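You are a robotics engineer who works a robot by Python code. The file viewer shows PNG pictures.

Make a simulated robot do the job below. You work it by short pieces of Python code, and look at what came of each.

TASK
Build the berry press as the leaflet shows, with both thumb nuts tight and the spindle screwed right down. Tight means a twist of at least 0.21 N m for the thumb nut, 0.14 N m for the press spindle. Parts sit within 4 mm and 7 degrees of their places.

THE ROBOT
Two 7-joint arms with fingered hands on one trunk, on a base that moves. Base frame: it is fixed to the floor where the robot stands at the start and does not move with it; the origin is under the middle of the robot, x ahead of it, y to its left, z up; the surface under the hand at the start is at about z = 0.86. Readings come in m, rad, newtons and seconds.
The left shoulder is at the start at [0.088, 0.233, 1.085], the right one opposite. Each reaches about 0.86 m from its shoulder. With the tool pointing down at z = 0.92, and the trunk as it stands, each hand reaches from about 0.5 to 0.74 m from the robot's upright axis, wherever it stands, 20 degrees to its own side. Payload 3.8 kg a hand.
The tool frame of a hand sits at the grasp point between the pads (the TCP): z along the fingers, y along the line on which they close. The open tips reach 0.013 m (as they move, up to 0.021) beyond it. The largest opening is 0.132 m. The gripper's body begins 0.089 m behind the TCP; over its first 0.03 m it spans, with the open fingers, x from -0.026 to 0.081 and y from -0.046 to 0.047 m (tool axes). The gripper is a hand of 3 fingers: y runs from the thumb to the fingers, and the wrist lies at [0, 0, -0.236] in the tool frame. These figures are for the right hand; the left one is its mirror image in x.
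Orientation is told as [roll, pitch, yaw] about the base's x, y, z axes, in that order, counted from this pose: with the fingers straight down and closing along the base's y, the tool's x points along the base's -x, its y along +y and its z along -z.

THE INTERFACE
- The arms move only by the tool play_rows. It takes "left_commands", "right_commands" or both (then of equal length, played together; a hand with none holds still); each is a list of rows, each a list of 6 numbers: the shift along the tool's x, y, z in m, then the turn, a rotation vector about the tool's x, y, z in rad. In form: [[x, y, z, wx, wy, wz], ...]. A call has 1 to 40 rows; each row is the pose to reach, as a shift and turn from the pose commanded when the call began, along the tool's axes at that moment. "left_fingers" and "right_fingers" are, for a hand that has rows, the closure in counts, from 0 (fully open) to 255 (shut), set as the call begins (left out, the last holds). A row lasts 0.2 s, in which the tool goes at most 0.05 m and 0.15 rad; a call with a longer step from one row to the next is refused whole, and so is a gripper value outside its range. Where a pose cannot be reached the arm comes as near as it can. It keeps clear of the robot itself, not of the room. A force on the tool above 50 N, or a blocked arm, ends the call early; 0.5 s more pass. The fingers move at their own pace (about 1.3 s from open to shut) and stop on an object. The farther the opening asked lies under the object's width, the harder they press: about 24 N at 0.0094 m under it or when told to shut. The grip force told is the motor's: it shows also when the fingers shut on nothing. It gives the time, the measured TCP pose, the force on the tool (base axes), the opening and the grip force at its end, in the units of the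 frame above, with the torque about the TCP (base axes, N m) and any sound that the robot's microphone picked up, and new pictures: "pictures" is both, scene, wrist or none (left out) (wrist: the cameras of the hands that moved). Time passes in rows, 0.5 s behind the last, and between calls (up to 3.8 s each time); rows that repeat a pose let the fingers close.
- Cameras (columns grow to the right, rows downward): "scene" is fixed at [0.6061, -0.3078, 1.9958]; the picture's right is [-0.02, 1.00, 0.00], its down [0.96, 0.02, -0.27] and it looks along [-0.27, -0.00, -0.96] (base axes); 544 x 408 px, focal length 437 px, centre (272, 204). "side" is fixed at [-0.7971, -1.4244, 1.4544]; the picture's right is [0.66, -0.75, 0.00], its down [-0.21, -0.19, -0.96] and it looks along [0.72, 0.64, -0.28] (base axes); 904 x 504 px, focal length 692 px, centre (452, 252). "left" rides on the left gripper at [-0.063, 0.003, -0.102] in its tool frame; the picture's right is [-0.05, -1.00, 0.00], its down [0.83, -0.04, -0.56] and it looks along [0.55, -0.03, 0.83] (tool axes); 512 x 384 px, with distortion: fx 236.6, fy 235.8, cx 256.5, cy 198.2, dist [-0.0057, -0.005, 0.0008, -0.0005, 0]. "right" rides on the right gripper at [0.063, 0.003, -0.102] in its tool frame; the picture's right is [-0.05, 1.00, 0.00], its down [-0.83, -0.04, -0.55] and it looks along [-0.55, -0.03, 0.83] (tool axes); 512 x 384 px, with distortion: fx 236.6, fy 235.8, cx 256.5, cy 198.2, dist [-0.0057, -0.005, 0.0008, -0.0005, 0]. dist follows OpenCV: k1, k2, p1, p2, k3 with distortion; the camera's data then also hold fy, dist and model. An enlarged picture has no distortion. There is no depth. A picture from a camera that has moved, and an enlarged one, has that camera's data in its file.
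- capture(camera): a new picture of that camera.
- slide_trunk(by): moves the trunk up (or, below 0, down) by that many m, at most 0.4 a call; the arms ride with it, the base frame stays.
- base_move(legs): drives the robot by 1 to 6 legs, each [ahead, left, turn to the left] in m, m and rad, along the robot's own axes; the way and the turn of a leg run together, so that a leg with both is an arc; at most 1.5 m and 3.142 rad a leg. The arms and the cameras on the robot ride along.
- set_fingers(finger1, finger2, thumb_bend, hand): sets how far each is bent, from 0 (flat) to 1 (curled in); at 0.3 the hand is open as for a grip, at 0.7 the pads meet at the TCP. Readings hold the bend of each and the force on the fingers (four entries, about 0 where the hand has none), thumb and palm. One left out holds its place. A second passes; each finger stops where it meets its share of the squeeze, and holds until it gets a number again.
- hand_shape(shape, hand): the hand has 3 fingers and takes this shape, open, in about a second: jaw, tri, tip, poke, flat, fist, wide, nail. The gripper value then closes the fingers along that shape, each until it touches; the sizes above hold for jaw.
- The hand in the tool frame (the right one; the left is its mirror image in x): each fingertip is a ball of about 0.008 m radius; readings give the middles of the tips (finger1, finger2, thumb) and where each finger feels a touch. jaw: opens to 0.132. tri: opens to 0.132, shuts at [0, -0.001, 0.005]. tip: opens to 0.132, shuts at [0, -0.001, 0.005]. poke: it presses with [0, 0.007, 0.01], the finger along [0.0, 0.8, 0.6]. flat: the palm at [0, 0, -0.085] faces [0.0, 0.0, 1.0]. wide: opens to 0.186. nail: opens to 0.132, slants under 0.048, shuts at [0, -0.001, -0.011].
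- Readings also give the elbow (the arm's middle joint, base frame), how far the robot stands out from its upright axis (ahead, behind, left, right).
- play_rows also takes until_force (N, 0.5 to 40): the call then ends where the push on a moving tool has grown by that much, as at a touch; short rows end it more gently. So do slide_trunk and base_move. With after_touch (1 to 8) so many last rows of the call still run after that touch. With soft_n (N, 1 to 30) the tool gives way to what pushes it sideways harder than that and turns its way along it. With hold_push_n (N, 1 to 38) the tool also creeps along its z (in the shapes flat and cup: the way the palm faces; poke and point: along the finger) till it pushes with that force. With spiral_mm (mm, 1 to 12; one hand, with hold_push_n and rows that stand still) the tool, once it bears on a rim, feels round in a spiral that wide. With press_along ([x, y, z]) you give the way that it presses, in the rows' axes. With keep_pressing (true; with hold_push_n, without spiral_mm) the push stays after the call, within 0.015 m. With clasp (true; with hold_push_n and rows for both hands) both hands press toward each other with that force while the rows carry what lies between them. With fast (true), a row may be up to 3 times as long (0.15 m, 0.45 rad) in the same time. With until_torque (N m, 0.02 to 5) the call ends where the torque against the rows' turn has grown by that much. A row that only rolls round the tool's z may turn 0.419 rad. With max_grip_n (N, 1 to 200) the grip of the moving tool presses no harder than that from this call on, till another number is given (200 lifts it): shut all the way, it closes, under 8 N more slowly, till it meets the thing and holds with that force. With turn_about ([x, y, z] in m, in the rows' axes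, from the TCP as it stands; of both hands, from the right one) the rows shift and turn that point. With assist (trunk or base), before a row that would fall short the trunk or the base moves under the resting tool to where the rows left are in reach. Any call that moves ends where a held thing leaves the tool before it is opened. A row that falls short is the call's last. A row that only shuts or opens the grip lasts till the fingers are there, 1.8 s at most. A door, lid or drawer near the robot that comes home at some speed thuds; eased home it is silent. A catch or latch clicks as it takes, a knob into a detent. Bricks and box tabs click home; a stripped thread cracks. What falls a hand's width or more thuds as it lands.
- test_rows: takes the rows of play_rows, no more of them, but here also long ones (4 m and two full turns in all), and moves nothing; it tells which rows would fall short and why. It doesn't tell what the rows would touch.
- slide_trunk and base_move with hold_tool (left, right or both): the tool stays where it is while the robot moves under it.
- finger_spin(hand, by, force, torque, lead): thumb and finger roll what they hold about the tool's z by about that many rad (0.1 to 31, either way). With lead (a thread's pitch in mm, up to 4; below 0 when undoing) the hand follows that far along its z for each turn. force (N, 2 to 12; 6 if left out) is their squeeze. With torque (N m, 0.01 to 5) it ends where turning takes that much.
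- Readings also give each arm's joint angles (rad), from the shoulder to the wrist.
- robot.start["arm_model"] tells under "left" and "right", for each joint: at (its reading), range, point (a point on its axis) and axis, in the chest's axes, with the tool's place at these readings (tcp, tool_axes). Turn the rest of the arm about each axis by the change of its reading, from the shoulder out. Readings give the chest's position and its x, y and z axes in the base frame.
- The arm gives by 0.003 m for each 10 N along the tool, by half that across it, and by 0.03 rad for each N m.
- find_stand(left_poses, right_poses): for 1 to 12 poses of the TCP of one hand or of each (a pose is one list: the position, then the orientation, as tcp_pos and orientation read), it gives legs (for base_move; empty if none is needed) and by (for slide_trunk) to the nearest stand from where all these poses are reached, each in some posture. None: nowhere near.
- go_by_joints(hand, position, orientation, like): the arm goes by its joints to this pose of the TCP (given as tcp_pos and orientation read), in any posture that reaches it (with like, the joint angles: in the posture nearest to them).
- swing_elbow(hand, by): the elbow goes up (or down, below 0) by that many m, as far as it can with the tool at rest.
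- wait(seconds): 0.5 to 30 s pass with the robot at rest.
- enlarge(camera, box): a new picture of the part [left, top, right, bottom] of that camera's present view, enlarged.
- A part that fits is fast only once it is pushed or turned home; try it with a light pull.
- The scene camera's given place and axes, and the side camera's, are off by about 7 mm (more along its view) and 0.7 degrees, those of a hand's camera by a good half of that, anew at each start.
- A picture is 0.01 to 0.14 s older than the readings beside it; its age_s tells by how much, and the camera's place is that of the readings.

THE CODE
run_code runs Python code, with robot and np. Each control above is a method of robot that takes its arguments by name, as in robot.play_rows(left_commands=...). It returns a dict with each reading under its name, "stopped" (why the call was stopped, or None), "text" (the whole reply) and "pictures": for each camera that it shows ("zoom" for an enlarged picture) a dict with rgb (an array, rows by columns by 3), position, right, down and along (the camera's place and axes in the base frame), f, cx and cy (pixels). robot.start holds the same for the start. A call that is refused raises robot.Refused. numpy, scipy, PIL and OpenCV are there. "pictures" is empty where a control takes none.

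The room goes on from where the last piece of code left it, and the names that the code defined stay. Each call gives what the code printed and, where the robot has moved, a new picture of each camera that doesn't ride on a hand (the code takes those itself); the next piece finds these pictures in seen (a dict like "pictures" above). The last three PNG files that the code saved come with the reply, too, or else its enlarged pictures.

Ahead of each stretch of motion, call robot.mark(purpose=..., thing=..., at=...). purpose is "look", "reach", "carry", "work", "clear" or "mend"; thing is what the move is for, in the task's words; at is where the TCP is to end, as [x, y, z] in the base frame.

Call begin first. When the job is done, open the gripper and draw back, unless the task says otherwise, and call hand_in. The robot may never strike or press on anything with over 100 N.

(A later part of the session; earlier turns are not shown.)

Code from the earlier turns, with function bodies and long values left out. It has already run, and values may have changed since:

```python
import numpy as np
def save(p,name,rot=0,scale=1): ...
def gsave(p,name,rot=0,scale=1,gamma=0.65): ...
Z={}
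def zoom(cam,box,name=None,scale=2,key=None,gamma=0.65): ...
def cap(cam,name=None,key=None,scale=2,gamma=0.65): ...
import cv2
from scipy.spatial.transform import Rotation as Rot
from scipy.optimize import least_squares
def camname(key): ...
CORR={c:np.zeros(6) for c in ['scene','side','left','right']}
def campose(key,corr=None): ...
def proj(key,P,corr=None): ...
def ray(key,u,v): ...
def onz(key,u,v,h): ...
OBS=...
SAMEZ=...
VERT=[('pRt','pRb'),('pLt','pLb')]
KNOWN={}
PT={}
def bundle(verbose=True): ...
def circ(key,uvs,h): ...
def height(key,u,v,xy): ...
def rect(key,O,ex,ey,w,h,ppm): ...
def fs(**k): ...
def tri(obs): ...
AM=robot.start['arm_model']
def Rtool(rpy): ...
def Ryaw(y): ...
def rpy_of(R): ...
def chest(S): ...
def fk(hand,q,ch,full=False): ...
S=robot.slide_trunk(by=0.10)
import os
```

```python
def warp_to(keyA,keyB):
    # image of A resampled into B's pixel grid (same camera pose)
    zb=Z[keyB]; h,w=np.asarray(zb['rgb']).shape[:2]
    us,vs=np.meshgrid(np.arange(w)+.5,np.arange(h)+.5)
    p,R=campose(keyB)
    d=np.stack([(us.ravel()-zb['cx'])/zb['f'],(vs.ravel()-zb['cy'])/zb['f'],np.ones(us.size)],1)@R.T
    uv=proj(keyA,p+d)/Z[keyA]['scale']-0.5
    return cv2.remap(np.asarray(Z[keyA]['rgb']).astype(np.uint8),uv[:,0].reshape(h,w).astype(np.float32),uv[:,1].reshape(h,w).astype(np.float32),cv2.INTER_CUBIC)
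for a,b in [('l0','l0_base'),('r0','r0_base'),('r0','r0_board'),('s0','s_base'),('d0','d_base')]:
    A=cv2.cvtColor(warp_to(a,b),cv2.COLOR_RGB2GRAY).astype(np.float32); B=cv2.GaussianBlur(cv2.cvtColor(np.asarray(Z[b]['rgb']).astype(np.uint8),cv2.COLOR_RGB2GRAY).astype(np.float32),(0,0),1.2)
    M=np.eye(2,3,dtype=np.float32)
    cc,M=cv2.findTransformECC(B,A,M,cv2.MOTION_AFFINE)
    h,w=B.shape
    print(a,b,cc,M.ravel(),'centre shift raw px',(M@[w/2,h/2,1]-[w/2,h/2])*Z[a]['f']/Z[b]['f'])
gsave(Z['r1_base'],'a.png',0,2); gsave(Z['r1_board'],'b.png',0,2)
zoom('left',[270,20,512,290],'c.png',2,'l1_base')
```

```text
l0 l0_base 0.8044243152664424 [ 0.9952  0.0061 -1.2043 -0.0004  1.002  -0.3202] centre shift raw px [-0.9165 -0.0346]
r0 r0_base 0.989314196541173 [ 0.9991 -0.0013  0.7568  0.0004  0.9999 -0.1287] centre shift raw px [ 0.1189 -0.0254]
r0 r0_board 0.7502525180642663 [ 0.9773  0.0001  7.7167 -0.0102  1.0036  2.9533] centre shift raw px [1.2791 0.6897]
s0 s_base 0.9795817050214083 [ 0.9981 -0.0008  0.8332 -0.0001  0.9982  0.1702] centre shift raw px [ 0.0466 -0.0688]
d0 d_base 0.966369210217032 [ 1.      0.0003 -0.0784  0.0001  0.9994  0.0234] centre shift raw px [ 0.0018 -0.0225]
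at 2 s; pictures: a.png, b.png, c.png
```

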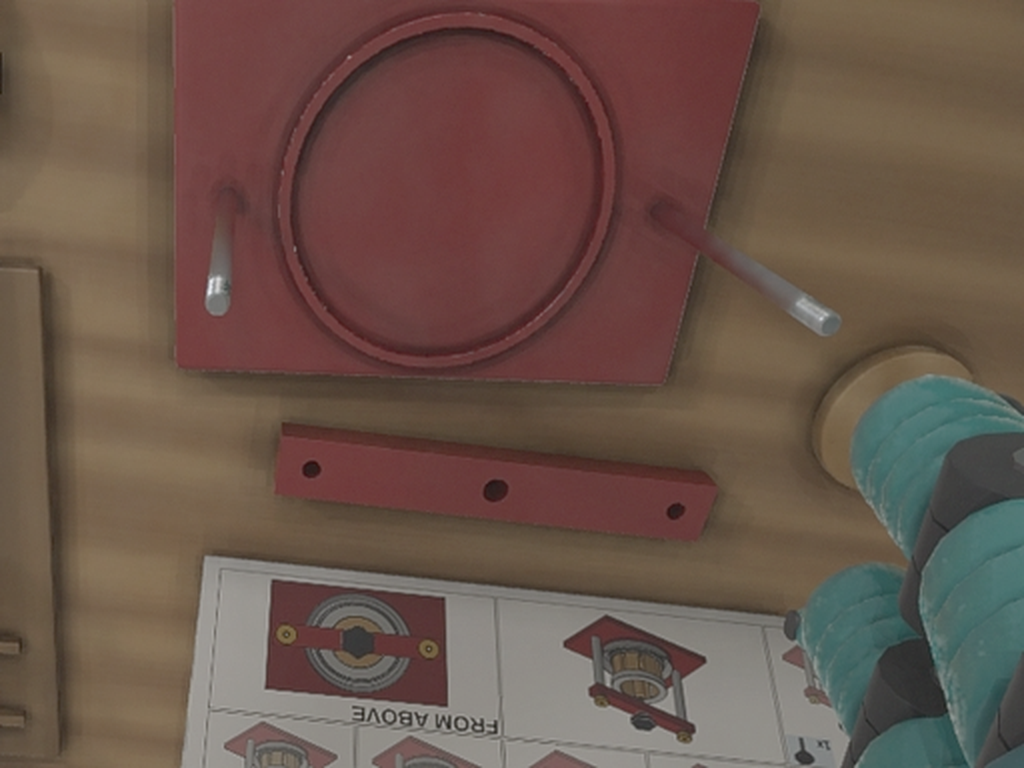

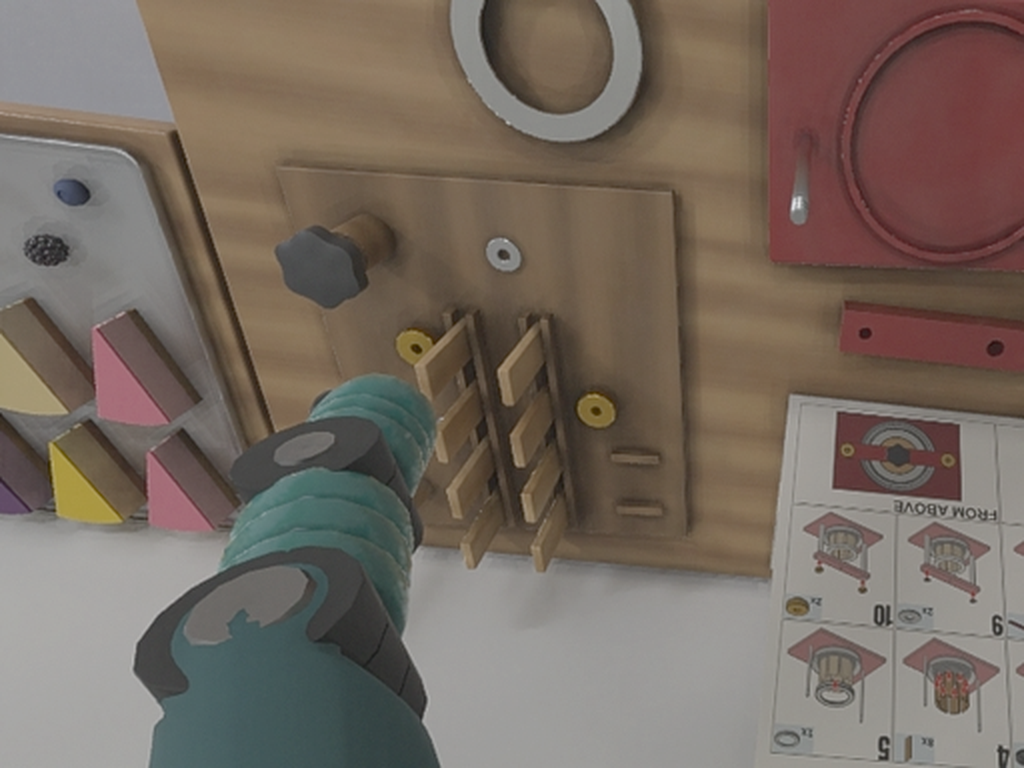

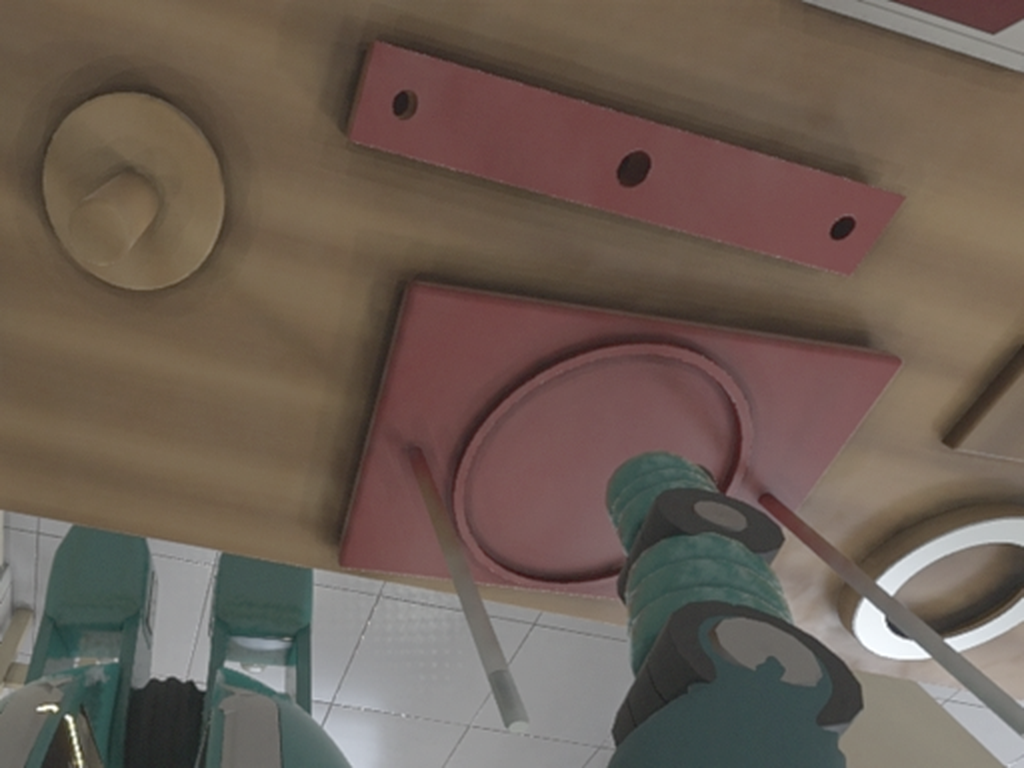

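```python
SHOT={}
def shotname(key):
    return key.split('_')[0] if key[0] in 'lr' else None
def campose(key,corr=None):
    z=Z[key]; corr=corr or {**CORR,**SHOT}; c=corr[camname(key)]
    s=shotname(key)
    if s in corr: c=c+corr[s]
    if '_R' not in z:
        R=np.stack([z['right'],z['down'],z['along']],1); U,_,Vt=np.linalg.svd(R); z['_R']=U@Vt
    R=z['_R']
    return np.array(z['position'])+R@c[:3],R@cv2.Rodrigues(np.array(c[3:],float))[0]
from scipy.sparse import lil_matrix
def bundle(verbose=True):
    names=list(OBS); shots=sorted({shotname(k) for n in names for k in OBS[n] if shotname(k)})
    cams=list(CORR)+shots; nc=6*len(cams)
    x0=np.concatenate([CORR[c] for c in CORR]+[SHOT.get(s,np.zeros(6)) for s in shots]+[PT[n] if n in PT else (KNOWN[n][0] if n in KNOWN else tri(OBS[n])) for n in names])
    bykey={}
    for i,n in enumerate(names):
        for k,uv in OBS[n].items(): bykey.setdefault(k,[]).append((i,uv[0],uv[1],uv[2] if len(uv)>2 else 1))
    bykey={k:np.array(v) for k,v in bykey.items()}; idx={n:i for i,n in enumerate(names)}
    def res(x,rep=False):
        corr={c:x[6*i:6*i+6] for i,c in enumerate(cams)}
        P=x[nc:].reshape(-1,3); r=[]
        for c in cams:
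            s=np.array([.005,.005,.008,.008,.008,.008]) if c in('scene','side') else (np.array([.003,.003,.004,.005,.005,.005]) if c in CORR else np.array([.0006]*3+[.002]*3))
            r.append(corr[c]/s)
        for k,a in bykey.items():
            ii=a[:,0].astype(int); e=proj(k,P[ii],corr)-a[:,1:3]
            dist=np.linalg.norm(P[ii]-Z[k]['position'],axis=1); fpx=Z[k]['f']*Z[k]['scale']
            sig=np.hypot(1.2,0.0002*fpx/dist)*a[:,3]
            r.append((e/sig[:,None]).ravel())
            if rep:
                for j in range(len(ii)):
                    if np.linalg.norm(e[j]/sig[j])>2.5: print('  res',names[ii[j]],k,e[j].round(1),'mm',(e[j]/fpx*dist[j]*1000).round(1))
        for n in KNOWN:
            if n in idx: r.append((P[idx[n]]-KNOWN[n][0])/KNOWN[n][1])
        for g in SAMEZ:
            g=[idx[n] for n in g if n in idx]
            if len(g)>1: r.append((P[g[1:],2]-P[g[0],2])/0.0002)
        for a,b in VERT: r.append((P[idx[a]]-P[idx[b]])[:2]/0.0003)
        return np.concatenate(r)
    s=least_squares(res,x0,loss='soft_l1',x_scale=0.001,max_nfev=30)
    for i,c in enumerate(cams): (CORR if c in CORR else SHOT)[c]=s.x[6*i:6*i+6]
    cov=np.linalg.pinv(s.jac.T@s.jac); sd=np.sqrt(np.diag(cov))
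    for i,n in enumerate(names):
        PT[n]=s.x[nc+3*i:nc+3+3*i]
        if verbose is True or (verbose and n in verbose): print(n,PT[n],(sd[nc+3*i:nc+3+3*i]*1000).round(1))
    res(s.x,True)
    for i,c in enumerate(cams):
        if c in CORR or c in shots[-2:] : print(c,s.x[6*i:6*i+6],(sd[6*i:6*i+6]*1000).round(1))
    print('cost',s.cost)
def addobs(key,d):
    for n,uv in d.items(): OBS.setdefault(n,{})[key]=uv
for n in OBS: OBS[n].pop('l1',None)
OBS['knob'].pop('r0_board')
addobs('l1_base',{'bhL':(405,104),'bhC':(634,169),'bhR':(843,228),'pLt':(519,727,1.5),'pLb':(415,453,1.5),'beam_c1':(351,141),'beam_c2':(850,275),'pRb':(767,499,2)})
addobs('r1_base',{'bhR':(311,469),'bhC':(495,490),'bhL':(676,511),'pRt':(218,304),'pLt':(830,324),'pRb':(231,197,2),'pLb':(663,209,2),'lfBR':(204,556)})
addobs('r1_board',{'w1':(504,254),'n1':(596,411),'n2':(415,349),'bc1':(277,166),'bc2':(673,192),'knob':(317,268,2)})
bundle()
```

```text
bhR [ 0.4552 -0.3192  0.8776] [2.6 2.5 3. ]
bhC [ 0.4727 -0.22    0.8776] [2.7 2.6 3. ]
bhL [ 0.49   -0.1207  0.8776] [2.8 2.7 3. ]
pRt [ 0.3154 -0.355   1.0516] [2.4 2.4 2.7]
pLt [ 0.3324 -0.1545  1.0517] [2.6 2.5 2.7]
pRb [ 0.3154 -0.355   0.8766] [2.5 2.4 3. ]
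pLb [ 0.3324 -0.1543  0.8766] [2.6 2.5 3. ]
w1 [ 0.3839 -0.5791  0.87  ] [2.5 2.7 3. ]
n1 [ 0.5101 -0.5355  0.8823] [2.7 2.7 3. ]
n2 [ 0.449  -0.6607  0.8823] [2.7 2.9 3. ]
w2 [ 0.5285 -0.6661  0.8701] [2.8 3.  3. ]
sl1 [ 0.5148 -0.7027  1.0028] [2.8 3.  2.8]
sl2 [ 0.5848 -0.711   1.0028] [2.9 3.1 2.8]
bc1 [ 0.3164 -0.7193  0.8656] [2.6 2.9 3. ]
bc2 [ 0.3474 -0.4507  0.8656] [2.5 2.5 3. ]
bc3 [ 0.624  -0.755   0.8656] [3.  3.3 3. ]
plt [ 0.4469 -0.0083  0.9423] [2.8 3.  3. ]
beam_c1 [ 0.476  -0.1006  0.8776] [2.8 2.7 3. ]
beam_c2 [ 0.4358 -0.3334  0.8776] [2.6 2.5 3. ]
lfBR [ 0.5133 -0.3814  0.8637] [2.7 2.6 3.1]
lfBL [0.5843 0.0354 0.8637] [3.2 3.3 3.1]
lfTR [ 0.6619 -0.4061  1.1248] [3.  2.7 2.7]
A1 [ 0.4512 -0.5687  0.9468] [2.6 2.7 2.8]
A2 [ 0.5031 -0.5748  0.9468] [2.7 2.7 2.9]
A3 [ 0.5553 -0.5808  0.9468] [2.8 2.8 2.9]
A4 [ 0.6075 -0.5868  0.9468] [2.9 2.9 2.9]
B1 [ 0.4447 -0.6235  0.9468] [2.6 2.8 2.8]
B2 [ 0.4968 -0.6296  0.9468] [2.7 2.8 2.8]
B3 [ 0.549  -0.6357  0.9468] [2.8 2.9 2.9]
knob [ 0.367  -0.6693  0.9382] [2.6 2.8 2.9]
scene [-0.0048 -0.0079 -0.0115  0.0036 -0.0032  0.0001] [3.2 3.8 4.4 2.7 2.1 2.6]
side [-0.0006 -0.0006 -0.0025 -0.0024  0.0021  0.0064] [4.1 3.2 7.1 1.5 2.5 1.4]
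left [-0.0023 -0.0018  0.0004  0.0002 -0.0007 -0.0074] [2.8 2.9 2.5 3.7 3.1 3.3]
right [-0.0006  0.0001  0.0014  0.0077 -0.0042 -0.0017] [2.3 2.3 2.7 3.1 2.6 2.7]
r0 [ 0.0002  0.0004 -0.0002 -0.0011 -0.0003 -0.0006] [0.6 0.7 0.6 2.2 1.6 1.6]
r1 [-0.0002 -0.0004  0.0003  0.003  -0.0002  0.0003] [0.6 0.7 0.6 2.6 1.5 1.6]
cost 29.688294164521707
at 2 s; pictures: none, as the robot has not moved
```

```python
def pose(hand,S_=None):
    S_=S_ or S
    return np.array(S_[hand+'_tcp_pos']),Rtool(S_[hand+'_orientation'])
def row(p0,Rr0,p,R): return list(Rr0.T@(np.array(p)-p0))+list(Rot.from_matrix(Rr0.T@R).as_rotvec())
def test(hand,wps,show=True):
    p0,Rr0=pose(hand); rows=[row(p0,Rr0,w[:3],Ryaw(w[3])) for w in wps]
    r=robot.test_rows(**{hand+'_commands':rows})
    if show: print(r['text'])
    return r
r=test('right',[[0.3,-0.1,1.1,0],[0.3,-0.1,0.95,0],[0.3,0.0,0.95,0],[0.25,0.0,0.95,0],[0.55,-0.3,0.95,0],[0.6,-0.3,0.95,0],[0.63,-0.3,0.95,0],[0.66,-0.3,0.95,0],[0.25,-0.27,0.87,0],[0.2,-0.27,0.87,0]])
print({k:v for k,v in r.items() if k!='text'})
```

```text
right hand would fall short: row 1, 2, 3, 4, 5, 6, 7, 8, 9, 10 (row 1: joint 2 at its end (1 is at the shoulder); short by 0.044 m and 0.0 rad; the last pose is in reach with the trunk moved by -0.3 m; with assist the robot looks for a place from which the rows are in reach)
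right fingertips at the last pose, as now bent (base frame): [[0.189, -0.195, 0.867], [0.213, -0.195, 0.867], [0.2, -0.344, 0.868]]
{'stopped': None, 'right hand would fall short': 'row 1, 2, 3, 4, 5, 6, 7, 8, 9, 10 (row 1: joint 2 at its end (1 is at the shoulder); short by 0.044 m and 0.0 rad; the last pose is in reach with the trunk moved by -0.3 m; with assist the robot looks for a place from which the rows are in reach)', 'right fingertips at the last pose, as now bent (base frame)': [[0.189, -0.195, 0.867], [0.213, -0.195, 0.867], [0.2, -0.344, 0.868]], 'pictures': {}}
at 2 s; pictures: scene, side
```

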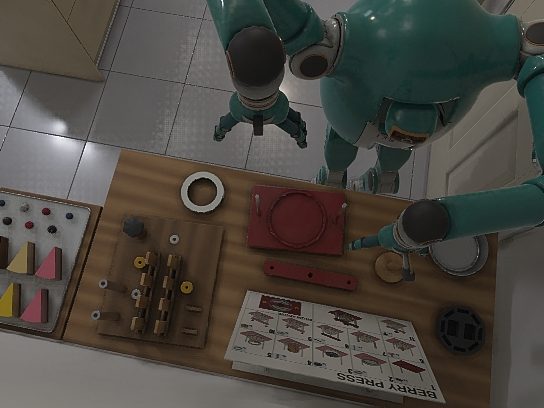

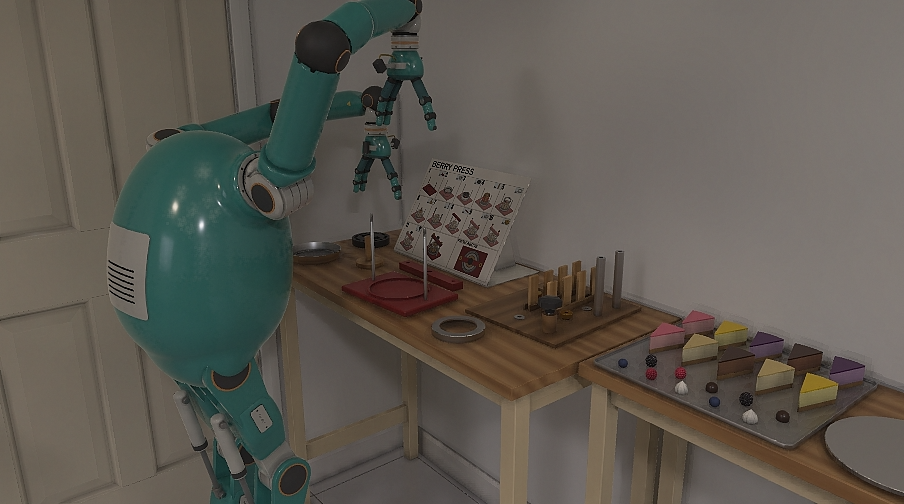

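```python
LIM={h:np.array(AM[h]['range']) for h in AM}
def jac(hand,q,ch):
    tcp,Rt,pts,axs=fk(hand,q,ch,True)
    return tcp,Rt,np.vstack([np.cross(axs,tcp-pts).T,axs.T]),pts
def ik(hand,p,R,q0,ch,iters=60,center=0.0):
    q=np.array(q0,float); lo,hi=LIM[hand].T
    for it in range(iters):
        t,Rt,J,_=jac(hand,q,ch)
        e=np.r_[p-t,cv2.Rodrigues(R@Rt.T)[0].ravel()*0.3]; J=J.copy(); J[3:]*=0.3
        if np.linalg.norm(e)<1e-4 and (center==0 or it>25): break
        act=np.ones(7,bool)
        for _ in range(3):
            Ja=J*act; Jp=Ja.T@np.linalg.inv(Ja@Ja.T+1e-4*np.eye(6)); dq=Jp@e
            if center and it<25:
                g=np.exp(-(q-lo)/0.15)-np.exp(-(hi-q)/0.15)
                dq=dq+(np.eye(7)-Jp@Ja)@(g*act)*center
            bad=((q+dq<lo)&(q<=lo+1e-6))|((q+dq>hi)&(q>=hi-1e-6))
            if not bad.any(): break
            act&=~bad
        n=np.abs(dq).max()
        if n>0.4: dq*=0.4/n
        q=np.clip(q+dq,lo,hi)
    t,Rt=fk(hand,q,ch)
    return q,np.linalg.norm(p-t)+0.3*np.linalg.norm(cv2.Rodrigues(R@Rt.T)[0])
def margin(hand,q): return np.min(np.minimum(q-LIM[hand][:,0],LIM[hand][:,1]-q))
CH=chest(S); rng=np.random.default_rng(0)
def allsol(hand,p,R,ch,n=40):
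    out=[]
    for i in range(n):
        q,e=ik(hand,np.array(p),R,rng.uniform(*LIM[hand].T),ch)
        if e<1e-3: out.append(q)
    return sorted(out,key=lambda q:q[0])
for p in [[0.36,0.0,0.955],[0.55,-0.28,0.94],[0.33,-0.25,0.87],[0.36,-0.1,1.19]]:
    print(p)
    for q in allsol('right',p,Ryaw(0),CH,30): print('  ',q.round(2),'elbow',fk('right',q,CH,True)[2][3].round(2),round(margin('right',q),2))
```

```text
[0.36, 0.0, 0.955]
   [ 1.41  0.51 -1.    1.91  1.4  -1.84  0.04] elbow [ 0.34 -0.29  1.12] 0.17
   [ 1.74  0.65 -1.39  1.92  1.64 -1.44  0.06] elbow [ 0.35 -0.3   1.23] 0.56
   [ 2.64  0.28 -2.44  1.9   2.86 -0.54 -0.73] elbow [ 0.23 -0.13  1.43] 0.0
   [ 2.72  0.16 -2.56  1.9   0.08  0.53  2.1 ] elbow [ 0.21 -0.09  1.43] 0.01
[0.55, -0.28, 0.94]
   [ 1.1   0.71 -0.39  1.33  0.97 -2.   -1.09] elbow [ 0.29 -0.39  1.07] 0.01
   [ 1.19  0.87 -0.68  1.34  1.23 -1.83 -1.  ] elbow [ 0.29 -0.41  1.11] 0.18
   [ 1.23  0.91 -0.77  1.34 -1.84  1.77  2.16] elbow [ 0.29 -0.42  1.13] 0.24
   [ 1.38  1.01 -1.08  1.35 -1.64  1.6   2.19] elbow [ 0.29 -0.43  1.17] 0.41
   [ 1.41 -0.17  1.13  1.35  2.15  1.98  0.92] elbow [ 0.31 -0.13  1.07] 0.03
   [ 1.42 -0.18  1.14  1.35  2.14  1.97  0.91] elbow [ 0.31 -0.13  1.07] 0.03
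   [ 1.44 -0.19  1.18  1.35  2.11  1.95  0.9 ] elbow [ 0.31 -0.12  1.08] 0.06
   [ 1.53 -0.21  1.34  1.35  1.99  1.87  0.85] elbow [ 0.32 -0.11  1.1 ] 0.14
   [ 1.88  1.03 -1.94  1.35  2.01 -1.18 -1.03] elbow [ 0.3  -0.4   1.28] 0.62
   [ 2.04  0.95 -2.25  1.34 -0.9   1.04  2.01] elbow [ 0.3  -0.37  1.31] 0.32
   [ 2.13  0.87 -2.46  1.34  2.44 -0.95 -1.23] elbow [ 0.3  -0.35  1.33] 0.11
[0.33, -0.25, 0.87]
   [-1.15  2.52  0.96  2.15 -1.52  0.87  2.74] elbow [ 0.21 -0.45  1.3 ] 0.0
   [-1.15  2.52  0.96  2.15  1.62 -0.87 -0.4 ] elbow [ 0.21 -0.45  1.3 ] 0.0
   [-1.05  2.57  0.83  2.15 -1.48  0.79  2.73] elbow [ 0.22 -0.43  1.31] 0.0
   [-1.05  2.57  0.83  2.15  1.66 -0.79 -0.41] elbow [ 0.22 -0.43  1.31] 0.0
   [-1.05  2.57  0.83  2.15  1.66 -0.79 -0.41] elbow [ 0.22 -0.43  1.31] 0.0
   [-1.05  2.57  0.83  2.15  1.66 -0.79 -0.41] elbow [ 0.22 -0.43  1.31] 0.0
   [-1.05  2.57  0.83  2.15  1.66 -0.79 -0.41] elbow [ 0.22 -0.43  1.31] 0.0
   [ 0.64  1.04 -0.53  2.26  1.21 -1.83 -0.49] elbow [ 0.17 -0.49  1.04] 0.17
   [ 0.71  1.12 -0.63  2.27 -1.89  1.74  2.69] elbow [ 0.18 -0.5   1.06] 0.25
   [ 0.76  1.17 -0.7   2.27  1.28 -1.68 -0.43] elbow [ 0.18 -0.51  1.08] 0.24
   [ 1.33  1.37 -1.42  2.29 -1.74  1.26  2.81] elbow [ 0.21 -0.51  1.2 ] 0.2
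   [ 1.61  1.37 -1.77  2.29 -1.71  1.1   2.83] elbow [ 0.22 -0.49  1.24] 0.17
   [ 2.2   1.11 -2.53  2.27  1.54 -0.62 -0.26] elbow [ 0.26 -0.41  1.35] 0.04
[0.36, -0.1, 1.19]
   [ 1.83  0.89 -0.83  1.84  1.99 -2.01 -0.07] elbow [ 0.31 -0.36  1.29] 0.0
   [ 1.88  0.93 -0.9   1.84  2.02 -1.95 -0.1 ] elbow [ 0.31 -0.37  1.3 ] 0.05
   [ 1.91  0.95 -0.95  1.84  2.04 -1.92 -0.12] elbow [ 0.3  -0.37  1.31] 0.09
   [ 1.96  0.97 -1.01  1.84 -1.08  1.88  3.  ] elbow [ 0.3  -0.37  1.32] 0.0
   [ 1.98  0.98 -1.04  1.85 -1.07  1.86  2.99] elbow [ 0.29 -0.37  1.33] 0.01
   [ 2.6   1.04 -1.9   1.85  2.39 -1.42 -0.48] elbow [ 0.2  -0.35  1.45] 0.37
at 2 s; pictures: none, as the robot has not moved
```

```python
C0=(PT['pRb']+PT['pLb'])/2; d=PT['pLt']-PT['pRt']; PYAW=np.arctan2(d[1],d[0])-np.pi/2; print(C0,PYAW)
def track(hand,wps,q0,ch,n=6,center=0.05):
    q=np.array(q0); t,R=fk(hand,q,ch); prev=np.r_[t,rpy_of(R)[2]]
    for w in wps:
        w=np.array(w,float)
        for s in np.linspace(0,1,n+1)[1:]:
            x=prev+(w-prev)*s; q,e=ik(hand,x[:3],Ryaw(x[3]),q,ch,center=center)
        prev=w; print(w,q.round(2),'err',round(e,4),'m',round(margin(hand,q),2),'elbow',fk(hand,q,ch,True)[2][3].round(2))
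    return q
for y in [-np.pi/2,np.pi/2]:
    wps=[[0.389,0.165,0.97,y],[0.389,0.165,0.875,y],[0.389,0.165,1.0,y],[C0[0],C0[1],1.1,y+PYAW],[C0[0],C0[1],0.893,y+PYAW],[C0[0],C0[1],1.1,y+PYAW]]
    track('left',wps,S['left_joint angles'],CH); test('left',wps)
wps=[[0.601,0.153,0.97,-0.19],[0.601,0.153,0.872,-0.19],[0.601,0.153,1.0,-0.19],[C0[0],C0[1],1.1,PYAW],[C0[0],C0[1],0.893,PYAW]]
track('left',wps,S['left_joint angles'],CH); test('left',wps);
```

```text
[ 0.3239 -0.2547  0.8766] -0.08473364086765445
[ 0.389   0.165   0.97   -1.5708] [ 1.58  1.13 -1.29  2.08 -1.48  1.49 -1.85] err 0.0 m 0.43 elbow [0.28 0.44 1.23]
[ 0.389   0.165   0.875  -1.5708] [ 1.46  1.06 -1.43  2.05 -1.68  1.33 -1.83] err 0.0 m 0.47 elbow [0.29 0.44 1.19]
[ 0.389   0.165   1.     -1.5708] [ 1.7   1.16 -1.34  2.07 -1.39  1.48 -1.87] err 0.0 m 0.44 elbow [0.27 0.44 1.26]
[ 0.3239 -0.2547  1.1    -1.6555] [ 2.28 -0.08 -1.31  0.88 -1.14  1.62 -1.77] err 0.0 m 0.32 elbow [0.26 0.04 1.31]
[ 0.3239 -0.2547  0.893  -1.6555] [ 1.98 -0.2  -1.61  0.98 -1.27  1.27 -1.71] err 0.0 m 0.2 elbow [0.28 0.03 1.21]
[ 0.3239 -0.2547  1.1    -1.6555] [ 2.32 -0.07 -1.4   0.89 -1.04  1.57 -1.8 ] err 0.0 m 0.33 elbow [0.26 0.04 1.32]
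left hand would fall short: row 4, 5, 6 (row 4: the arm would meet the other arm; short by 0.015 m and 0.0 rad; the last pose is in reach with the trunk moved by -0.05 m; with assist the robot looks for a place from which the rows are in reach)
left fingertips at the last pose, as now bent (base frame): [[0.397, -0.272, 1.098], [0.399, -0.248, 1.098], [0.249, -0.247, 1.099]]
[0.389  0.165  0.97   1.5708] [ 1.7   1.14 -1.45  2.08 -1.44  1.39  1.28] err 0.0 m 0.43 elbow [0.28 0.44 1.26]
[0.389  0.165  0.875  1.5708] [ 1.56  1.06 -1.57  2.05 -1.65  1.24  1.32] err 0.0 m 0.47 elbow [0.29 0.43 1.21]
[0.389  0.165  1.     1.5708] [ 1.79  1.17 -1.46  2.07 -1.36  1.41  1.26] err 0.0 m 0.44 elbow [0.27 0.44 1.28]
[ 0.3239 -0.2547  1.1     1.4861] [ 2.3  -0.07 -1.35  0.88 -1.09  1.59  1.36] err 0.0 m 0.33 elbow [0.26 0.04 1.32]
[ 0.3239 -0.2547  0.893   1.4861] [ 2.   -0.2  -1.63  0.98 -1.24  1.25  1.43] err 0.0 m 0.2 elbow [0.28 0.03 1.21]
[ 0.3239 -0.2547  1.1     1.4861] [ 2.33 -0.07 -1.41  0.89 -1.02  1.56  1.34] err 0.0 m 0.33 elbow [0.26 0.04 1.32]
left hand would fall short: row 4, 5, 6 (row 4: the arm would meet the other arm; short by 0.015 m and 0.0 rad; the last pose is in reach with the trunk moved by -0.05 m; with assist the robot looks for a place from which the rows are in reach)
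left fingertips at the last pose, as now bent (base frame): [[0.251, -0.235, 1.098], [0.249, -0.259, 1.098], [0.399, -0.26, 1.099]]
[ 0.601  0.153  0.97  -0.19 ] [ 1.71  0.67 -1.4   0.97 -1.44  1.52 -1.11] err 0.0 m 0.49 elbow [0.35 0.31 1.22]
[ 0.601  0.153  0.872 -0.19 ] [ 1.58  0.6  -1.48  0.92 -1.47  1.36 -1.13] err 0.0 m 0.65 elbow [0.35 0.3  1.17]
[ 0.601  0.153  1.    -0.19 ] [ 1.78  0.69 -1.47  0.96 -1.36  1.53 -1.13] err 0.0 m 0.47 elbow [0.34 0.31 1.24]
[ 0.3239 -0.2547  1.1    -0.0847] [ 2.31 -0.07 -1.37  0.89 -1.08  1.58 -0.22] err 0.0 m 0.33 elbow [0.26 0.04 1.32]
[ 0.3239 -0.2547  0.893  -0.0847] [ 2.01 -0.2  -1.64  0.98 -1.23  1.25 -0.14] err 0.0 m 0.2 elbow [0.28 0.03 1.22]
left hand would fall short: row 4, 5 (row 4: the arm would meet the other arm; short by 0.013 m and 0.0 rad; another posture of the arm reaches the last pose; with assist the robot looks for a place from which the rows are in reach)
left fingertips at the last pose, as now bent (base frame): [[0.342, -0.181, 0.891], [0.319, -0.179, 0.891], [0.318, -0.328, 0.892]]
at 2 s; pictures: scene, side
```

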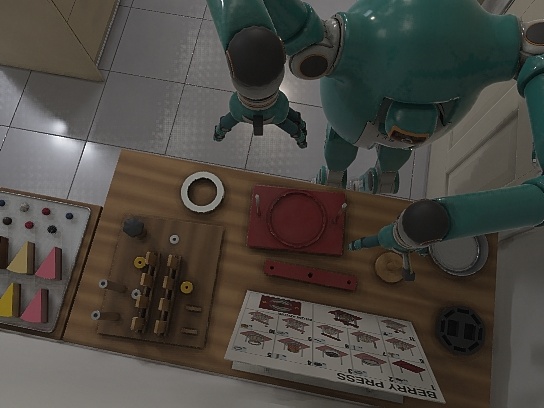

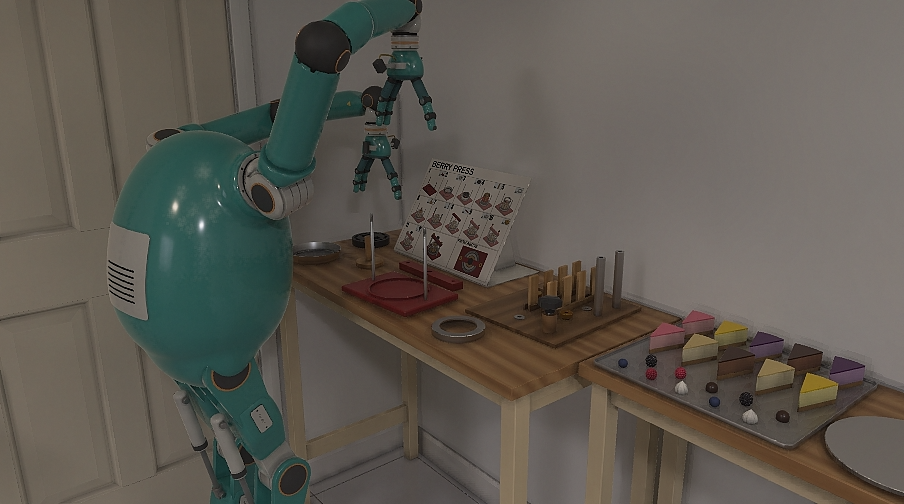

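```python
from scipy.spatial.transform import Slerp
CMD={h:pose(h) for h in ['left','right']}
def wrap(a): return (a+np.pi)%(2*np.pi)-np.pi
YAW={'left':0.0,'right':0.0}
def mkpath(p0,y0,wps,v=0.045,w=0.14,blend=0.04,acc=0.35,vend=None):
    # wps: [x,y,z,yaw]; returns list of 4-vectors, one per row; corners rounded
    W=[np.r_[p0,y0]]+[np.array(x,float) for x in wps]
    def ln(a,b): return max(np.linalg.norm((b-a)[:3])/v,abs((b-a)[3])/w)
    pts=[W[0]]
    for i in range(1,len(W)-1):
        a,b,c=W[i-1],W[i],W[i+1]
        bl=blend[i-1] if hasattr(blend,'__len__') else blend
        fa=min(0.5,bl/max(np.linalg.norm((b-a)[:3]),1e-6)); fc=min(0.5,bl/max(np.linalg.norm((c-b)[:3]),1e-6))
        A=b+(a-b)*fa; C=b+(c-b)*fc
        for t in np.linspace(0,1,12): pts.append((1-t)**2*A+2*t*(1-t)*b+t*t*C)
    pts.append(W[-1]); pts=np.array(pts)
    s=np.r_[0,np.cumsum([ln(pts[i],pts[i+1])+1e-9 for i in range(len(pts)-1)])]; L=s[-1]
    n=max(1,int(np.ceil(L)))
    while True:
        k=np.arange(n); st=np.minimum(1,np.minimum((k+1)*acc,(n-k)*(vend or acc)))
        if st.sum()>=L: break
        n+=1
    ss=np.cumsum(st)/st.sum()*L
    return [np.array([np.interp(x,s,pts[:,j]) for j in range(4)]) for x in ss]
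TILT={'left':np.eye(3),'right':np.eye(3)}
def rows_for(hand,path,tilt=None):
    p0,Rr0=CMD[hand]; t0=Rot.from_matrix(Ryaw(YAW[hand]).T@Rr0).as_rotvec(); t1=np.zeros(3) if tilt is None else np.array(tilt)
    n=len(path); out=[]
    for i,x in enumerate(path):
        t=t0+(t1-t0)*min(1,(i+1)/max(1,n*0.7))
        out.append((x[:3],Ryaw(x[3])@Rot.from_rotvec(t).as_matrix()))
    return [row(p0,Rr0,p,R) for p,R in out],out
def brief(r,hand):
    print(' t',r.get('time'),'stop:',r['stopped'],'| pos',np.array(r[hand+'_tcp_pos']),'rpy',r[hand+'_orientation'],'F',r[hand+'_force'],'T',r[hand+'_ft_torque'],'gap',r[hand+'_finger_gap'],'grip',r[hand+'_gripper_force'])
    std={'stopped','text','time','pictures','trunk travel left (down, up)','robot x, y, heading','stands out','chest position','chest axes'}
    for k,v in r.items():
        if k not in std and not any(k==h+'_'+s for h in('left','right') for s in ['tcp_pos','orientation','force','ft_torque','finger_gap','gripper_force','shape','bend','finger forces','fingertips','joint angles','elbow']): print('   ',k,':',v)
def sync(hand,r=None):
    r=r or S; p,R=pose(hand,r); CMD[hand]=(p,R); YAW[hand]=YAW[hand]+wrap(r[hand+'_orientation'][2]-YAW[hand])
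LOG=[]
def move(hand,wps,fingers=None,v=0.045,w=0.14,blend=0.04,acc=0.35,vend=None,hold=0,tilt=None,dry=False,**kw):
    global S
    path=mkpath(CMD[hand][0],YAW[hand],wps,v,w,blend,acc,vend); path+= [path[-1]]*hold
    rows,out=rows_for(hand,path,tilt)
    if dry:
        r=robot.test_rows(**{hand+'_commands':rows[:40]}); print(len(rows),r['text']); return r
    assert len(rows)<=40,len(rows)
    a={hand+'_commands':rows}
    if fingers is not None: a[hand+'_fingers']=int(fingers)
    r=robot.play_rows(**a,**kw); S=r; brief(r,hand)
    err=np.array(r[hand+'_tcp_pos'])-out[-1][0]
    if r['stopped'] or any('short' in k for k in r) or any(k in kw for k in('hold_push_n','soft_n')): sync(hand,r)
    else:
        CMD[hand]=out[-1]; YAW[hand]=path[-1][3]
        er=Rot.from_matrix(pose(hand,r)[1]@out[-1][1].T).as_rotvec()
        print('   err mm',(err*1000).round(1),'mrad',(er*1000).round(0),'q',r[hand+'_joint angles']); LOG.append((hand,err,er))
    return r
def here(hand,dz=0,dx=0,dy=0): return np.r_[CMD[hand][0]+[dx,dy,dz],YAW[hand]]
# candidate second stands
def chest_at(b):
    Rz=Rot.from_euler('z',b[2]-0.004).as_matrix(); return (Rz@CH[0]+[b[0],b[1],0],Rz@CH[1])
tg=[[0.607,-0.587,0.943,-0.11],[0.60,-0.642,0.943,-0.11],[0.585,-0.711,0.995,0],[0.528,-0.666,0.87,0],[0.252,-0.513,0.868,0],[0.367,-0.669,0.93,0],[0.332,-0.155,1.2,0],[0.315,-0.355,1.2,0],[0.328,-0.209,0.96,0],[0.278,-0.25,0.96,0],[0.324,-0.255,1.09,0],[0.473,-0.22,0.87,0]]
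for b in [(-0.055,-0.447,0.27),(-0.03,-0.40,0.2),(-0.02,-0.35,0.1),(-0.05,-0.5,0.4),(-0.02,-0.3,0.0)]:
    ch=chest_at(b); ms=[]
    for x in tg:
        q,e=ik('right',np.array(x[:3]),Ryaw(x[3]),[1.7,0.7,-1.4,1.5,1.6,-1.4,-0.5],ch,center=0.1); ms.append((round(min(margin('right',q),9),2) if e<1e-3 else -1))
    q,e=ik('left',np.array([0.447,-0.009,0.93]),Ryaw(0),[1.7,0.7,-1.4,1.5,-1.4,1.5,-0.5],ch,center=0.1)
    print(b,np.array(ms),'plunger',round(margin('left',q),2),round(e,3),'edge dist',round(0.248-(b[0]*0.986-b[1]*0.166),3))
```

```text
(-0.055, -0.447, 0.27) [ 0.54  0.56  0.48  0.75  0.1   0.3  -1.    0.28  0.53  0.56  0.39 -1.  ] plunger 0.56 0.0 edge dist 0.228
(-0.03, -0.4, 0.2) [0.55 0.57 0.48 0.76 0.   0.28 0.21 0.29 0.55 0.57 0.41 0.55] plunger 0.6 0.0 edge dist 0.211
(-0.02, -0.35, 0.1) [0.54 0.55 0.47 0.74 0.   0.36 0.25 0.29 0.56 0.58 0.42 0.6 ] plunger 0.63 0.0 edge dist 0.21
(-0.05, -0.5, 0.4) [ 0.57  0.59  0.51  0.78  0.11  0.19 -1.    0.28  0.52  0.55  0.38 -1.  ] plunger 0.41 0.0 edge dist 0.214
(-0.02, -0.3, 0.0) [0.52 0.52 0.43 0.71 0.03 0.5  0.27 0.29 0.56 0.54 0.43 0.63] plunger 0.65 0.0 edge dist 0.218
at 2 s; pictures: none, as the robot has not moved
```

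```python
pr=np.array([0.44,-0.565,1.12])
q,e=ik('right',pr,Ryaw(-0.116),[1.7,0.9,-1.4,1.3,1.6,-1.5,-1.0],CH,center=0.1); print(q,e)
robot.mark(purpose='reach',thing='staves',at=list(pr))
S=robot.go_by_joints(hand='right',position=list(pr),orientation=[0,0,-0.116],like=list(q)); brief(S,'right'); print(S['right_joint angles'],S['chest position'],S['left_tcp_pos'],S['left_orientation'])
CMD['right']=(pr,Ryaw(-0.116)); YAW['right']=-0.116
cap('right','a.png','r2')
```

```text
[ 1.734   1.6238 -1.3895  1.1717  1.7986 -1.777  -1.5091] 5.926125099859306e-08
 t 8.3 stop: None | pos [ 0.4396 -0.5646  1.1204] rpy [0.0, -0.001, -0.118] F [-0.5, 0.3, -0.2] T [0.04, -0.01, -0.02] gap 0.1318 grip 0.1
[1.662, 1.616, -1.288, 1.171, 1.77, -1.798, -1.501] [-0.0122, -0.0003, 1.1782] [0.4318, -0.0728, 1.0864] [0.001, -0.004, -0.002]
at 8 s; pictures: scene, side, a.png
```

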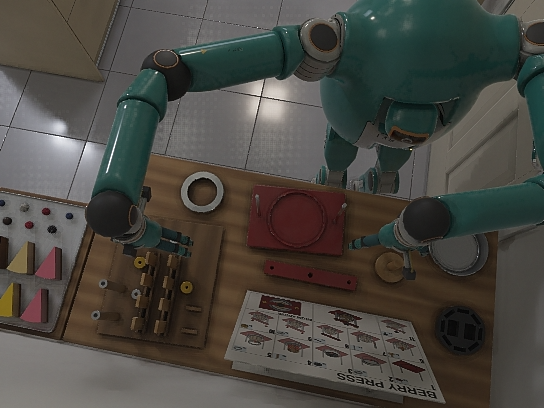

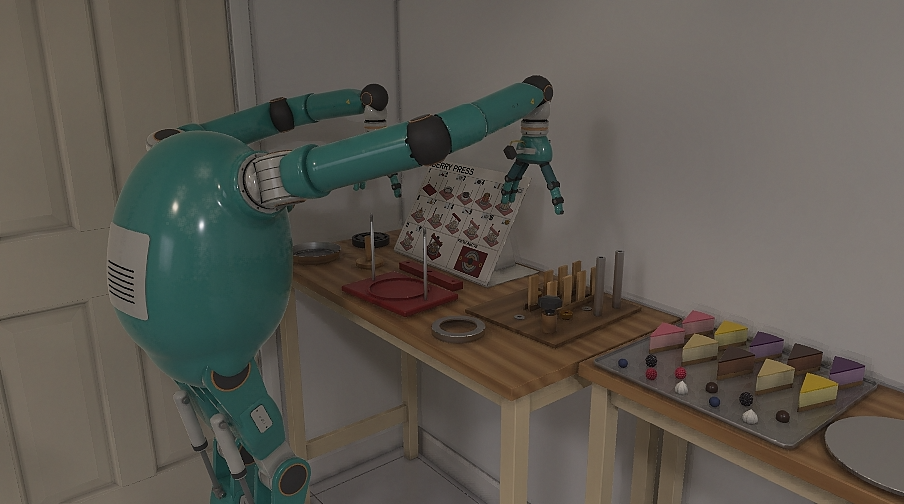

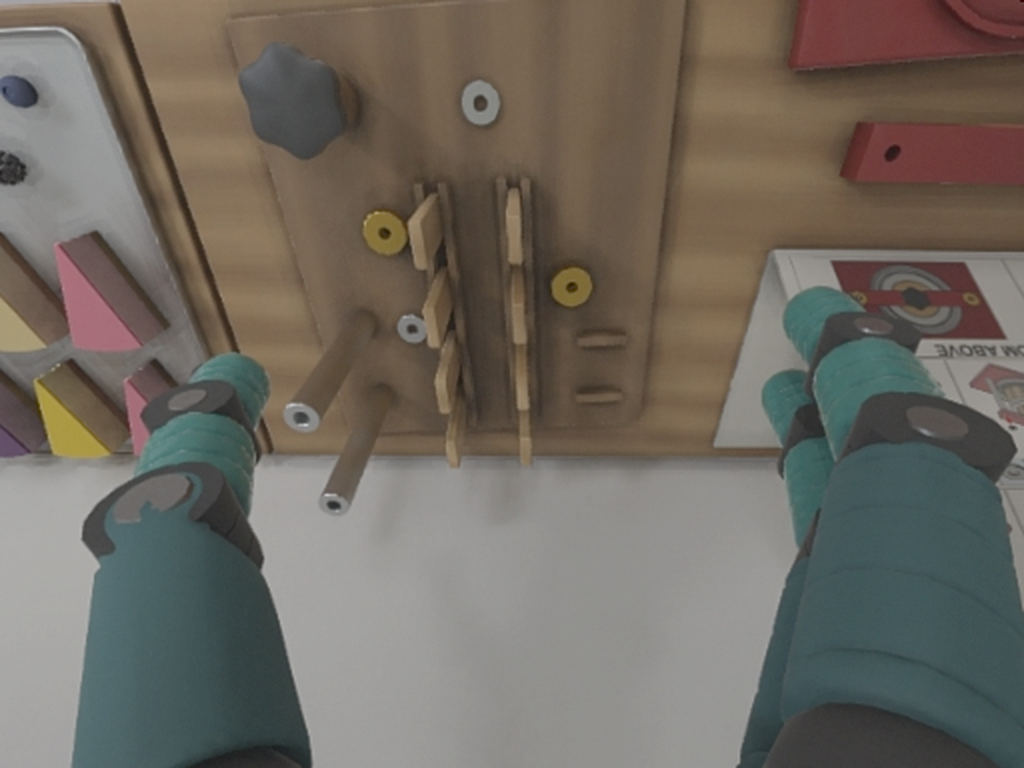

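```python
zoom('right',[110,0,330,265],'b.png',2,'r2_board')
CMD['left']=(np.array([0.4327,-0.0728,1.0856]),Ryaw(0)); YAW['left']=0
PAN=np.array([0.3895,0.1662]); 
robot.mark(purpose='reach',thing='juice pan',at=[PAN[0],PAN[1],0.88])
S=robot.hand_shape(shape='wide',hand='left'); print(S['left_fingertips'],S['left_finger_gap'],S['left_bend'])
ypan=-0.87
move('left',[[PAN[0],PAN[1],1.02,ypan*0.9],[PAN[0],PAN[1],0.95,ypan]])
cap('left','a.png','l2')
```

```text
[[-0.0133, 0.1015, -0.0121], [0.0123, 0.1018, -0.0116], [-0.0012, -0.1006, -0.015]] 0.1854 [0.02, 0.02, 0.0]
 t 11.2 stop: stopped in row 4 (left hand): the arm was blocked (forearm on something outside); the commanded pose is now the measured one | pos [ 0.418  -0.0206  1.0683] rpy [0.003, -0.002, -0.222] F [-0.2, 0.6, 0.7] T [0.0, 0.0, 0.01] gap 0.1853 grip 0.1
    left joints allow a turn about the tool's z of : [2.618, -4.189]
    the left forearm leant on something, up to 56 N : 
    stops so far : 1
    stopped in row 4 (left hand) : the arm was blocked (forearm on something outside); the commanded pose is now the measured one
at 11 s; pictures: scene, side, b.png, a.png
```

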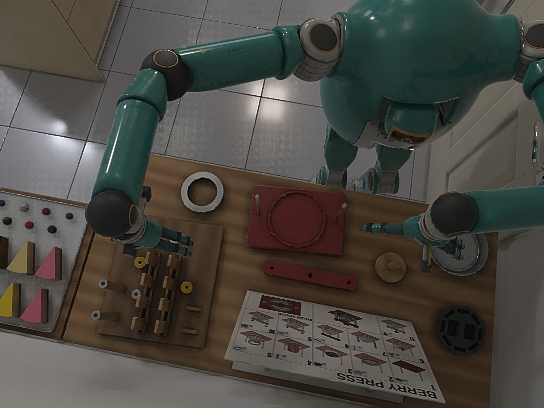

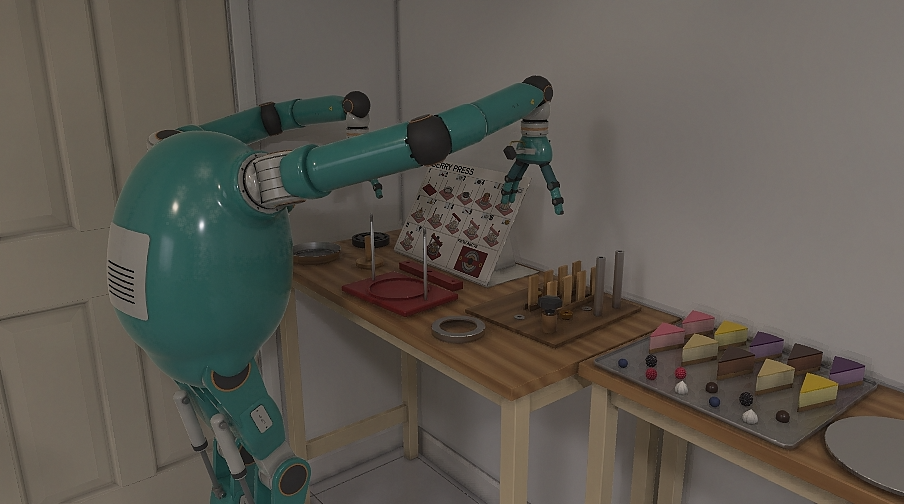

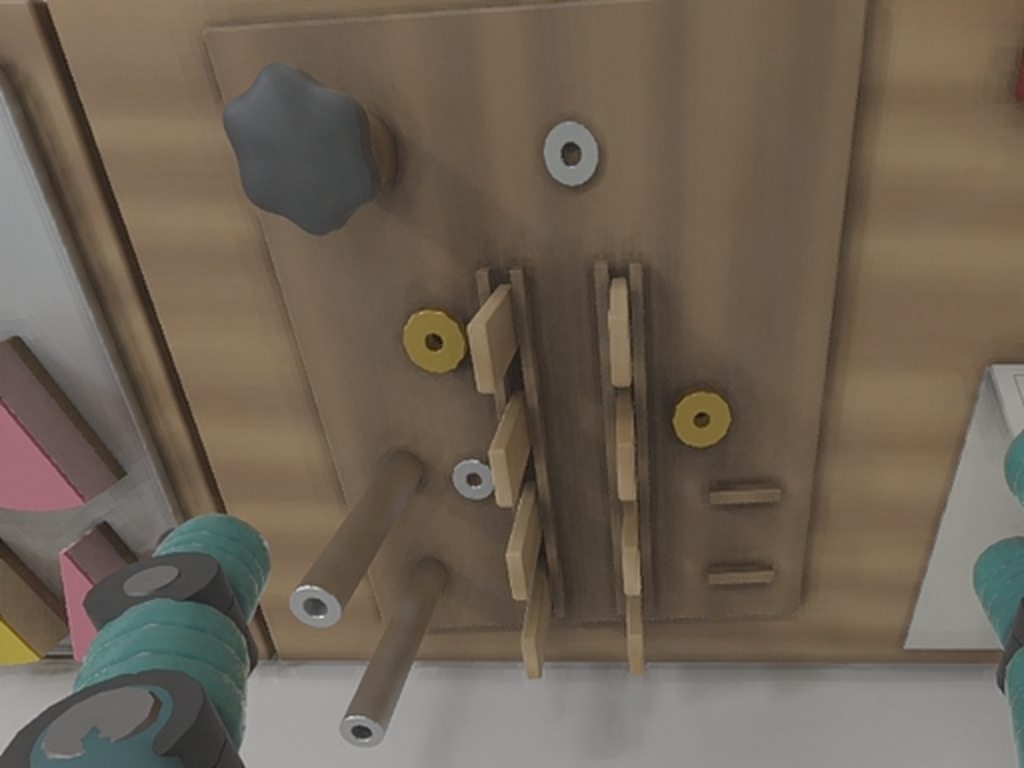

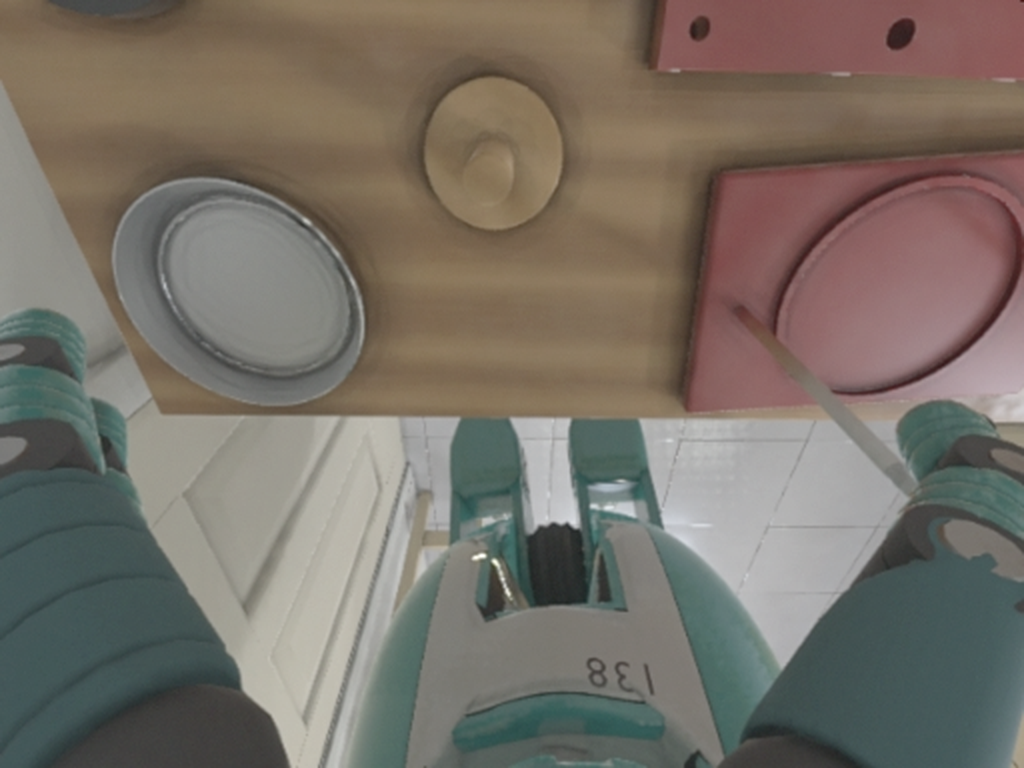

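```python
print(S['text'])
Z['s2']=dict(seen['scene'],scale=1)
zoom('scene',[400,0,544,260],'a.png',2,'s_wall')
zoom('side',[150,0,450,300],'b.png',1.5,'d_wall')
a=fk('left',S['left_joint angles'],chest(S),True); print(a[2])
```

```text
time: 11.2
left_tcp_pos: [0.418, -0.0206, 1.0683]
left_orientation: [0.003, -0.002, -0.222]
left_force: [-0.2, 0.6, 0.7]
left_ft_torque: [0.0, 0.0, 0.01]
left_finger_gap: 0.1853
left_gripper_force: 0.1
left_shape: wide
left_bend: [0.01, 0.01, 0.0]
left_finger forces: [0.0, 0.0, 0.0, 0.0, 0.0, 0.0]
left_fingertips: [[-0.0119, 0.1025, -0.0132], [0.0121, 0.1036, -0.0126], [-0.0012, -0.1006, -0.015]]
left_joint angles: [1.829, 0.576, -1.157, 1.597, -1.396, 1.716, -0.361]
left_elbow: [0.3474, 0.2686, 1.2565]
right_tcp_pos: [0.4403, -0.5648, 1.1203]
right_orientation: [0.0, -0.001, -0.118]
right_force: [-0.4, 0.1, 0.3]
right_ft_torque: [0.0, 0.02, -0.01]
right_finger_gap: 0.1318
right_gripper_force: 0.1
right_shape: jaw
right_bend: [0.3, 0.3, 0.3]
right_finger forces: [0.0, 0.1, 0.0, 0.1, 0.1, 0.0]
right_fingertips: [[0.0126, 0.0742, 0.0048], [-0.0119, 0.0742, 0.0048], [-0.0005, -0.0753, 0.004]]
right_joint angles: [1.66, 1.618, -1.288, 1.176, 1.77, -1.798, -1.497]
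right_elbow: [0.154, -0.5235, 1.2856]
left joints allow a turn about the tool's z of: [2.618, -4.189]
the left forearm leant on something, up to 56 N
trunk travel left (down, up): [-0.475, 0.006]
robot x, y, heading: [-0.0013, 0.0007, 0.004]
stands out: [0.506, 0.28, 0.326, 0.651]
chest position: [-0.012, -0.0005, 1.1782]
chest axes: [[0.9884, 0.0, -0.1517], [0.0, 1.0, 0.0002], [0.1517, -0.0002, 0.9884]]
stops so far: 1
stopped in row 4 (left hand): the arm was blocked (forearm on something outside); the commanded pose is now the measured one
[[ 0.0078  0.1734  1.1752]
 [ 0.031   0.2349  1.1963]
 [ 0.1245  0.253   1.2129]
 [ 0.3477  0.2665  1.2558]
 [ 0.3895  0.178   1.2746]
 [ 0.4173 -0.0204  1.3039]
 [ 0.4175 -0.0203  1.2488]]
at 11 s; pictures: a.png, b.png
```

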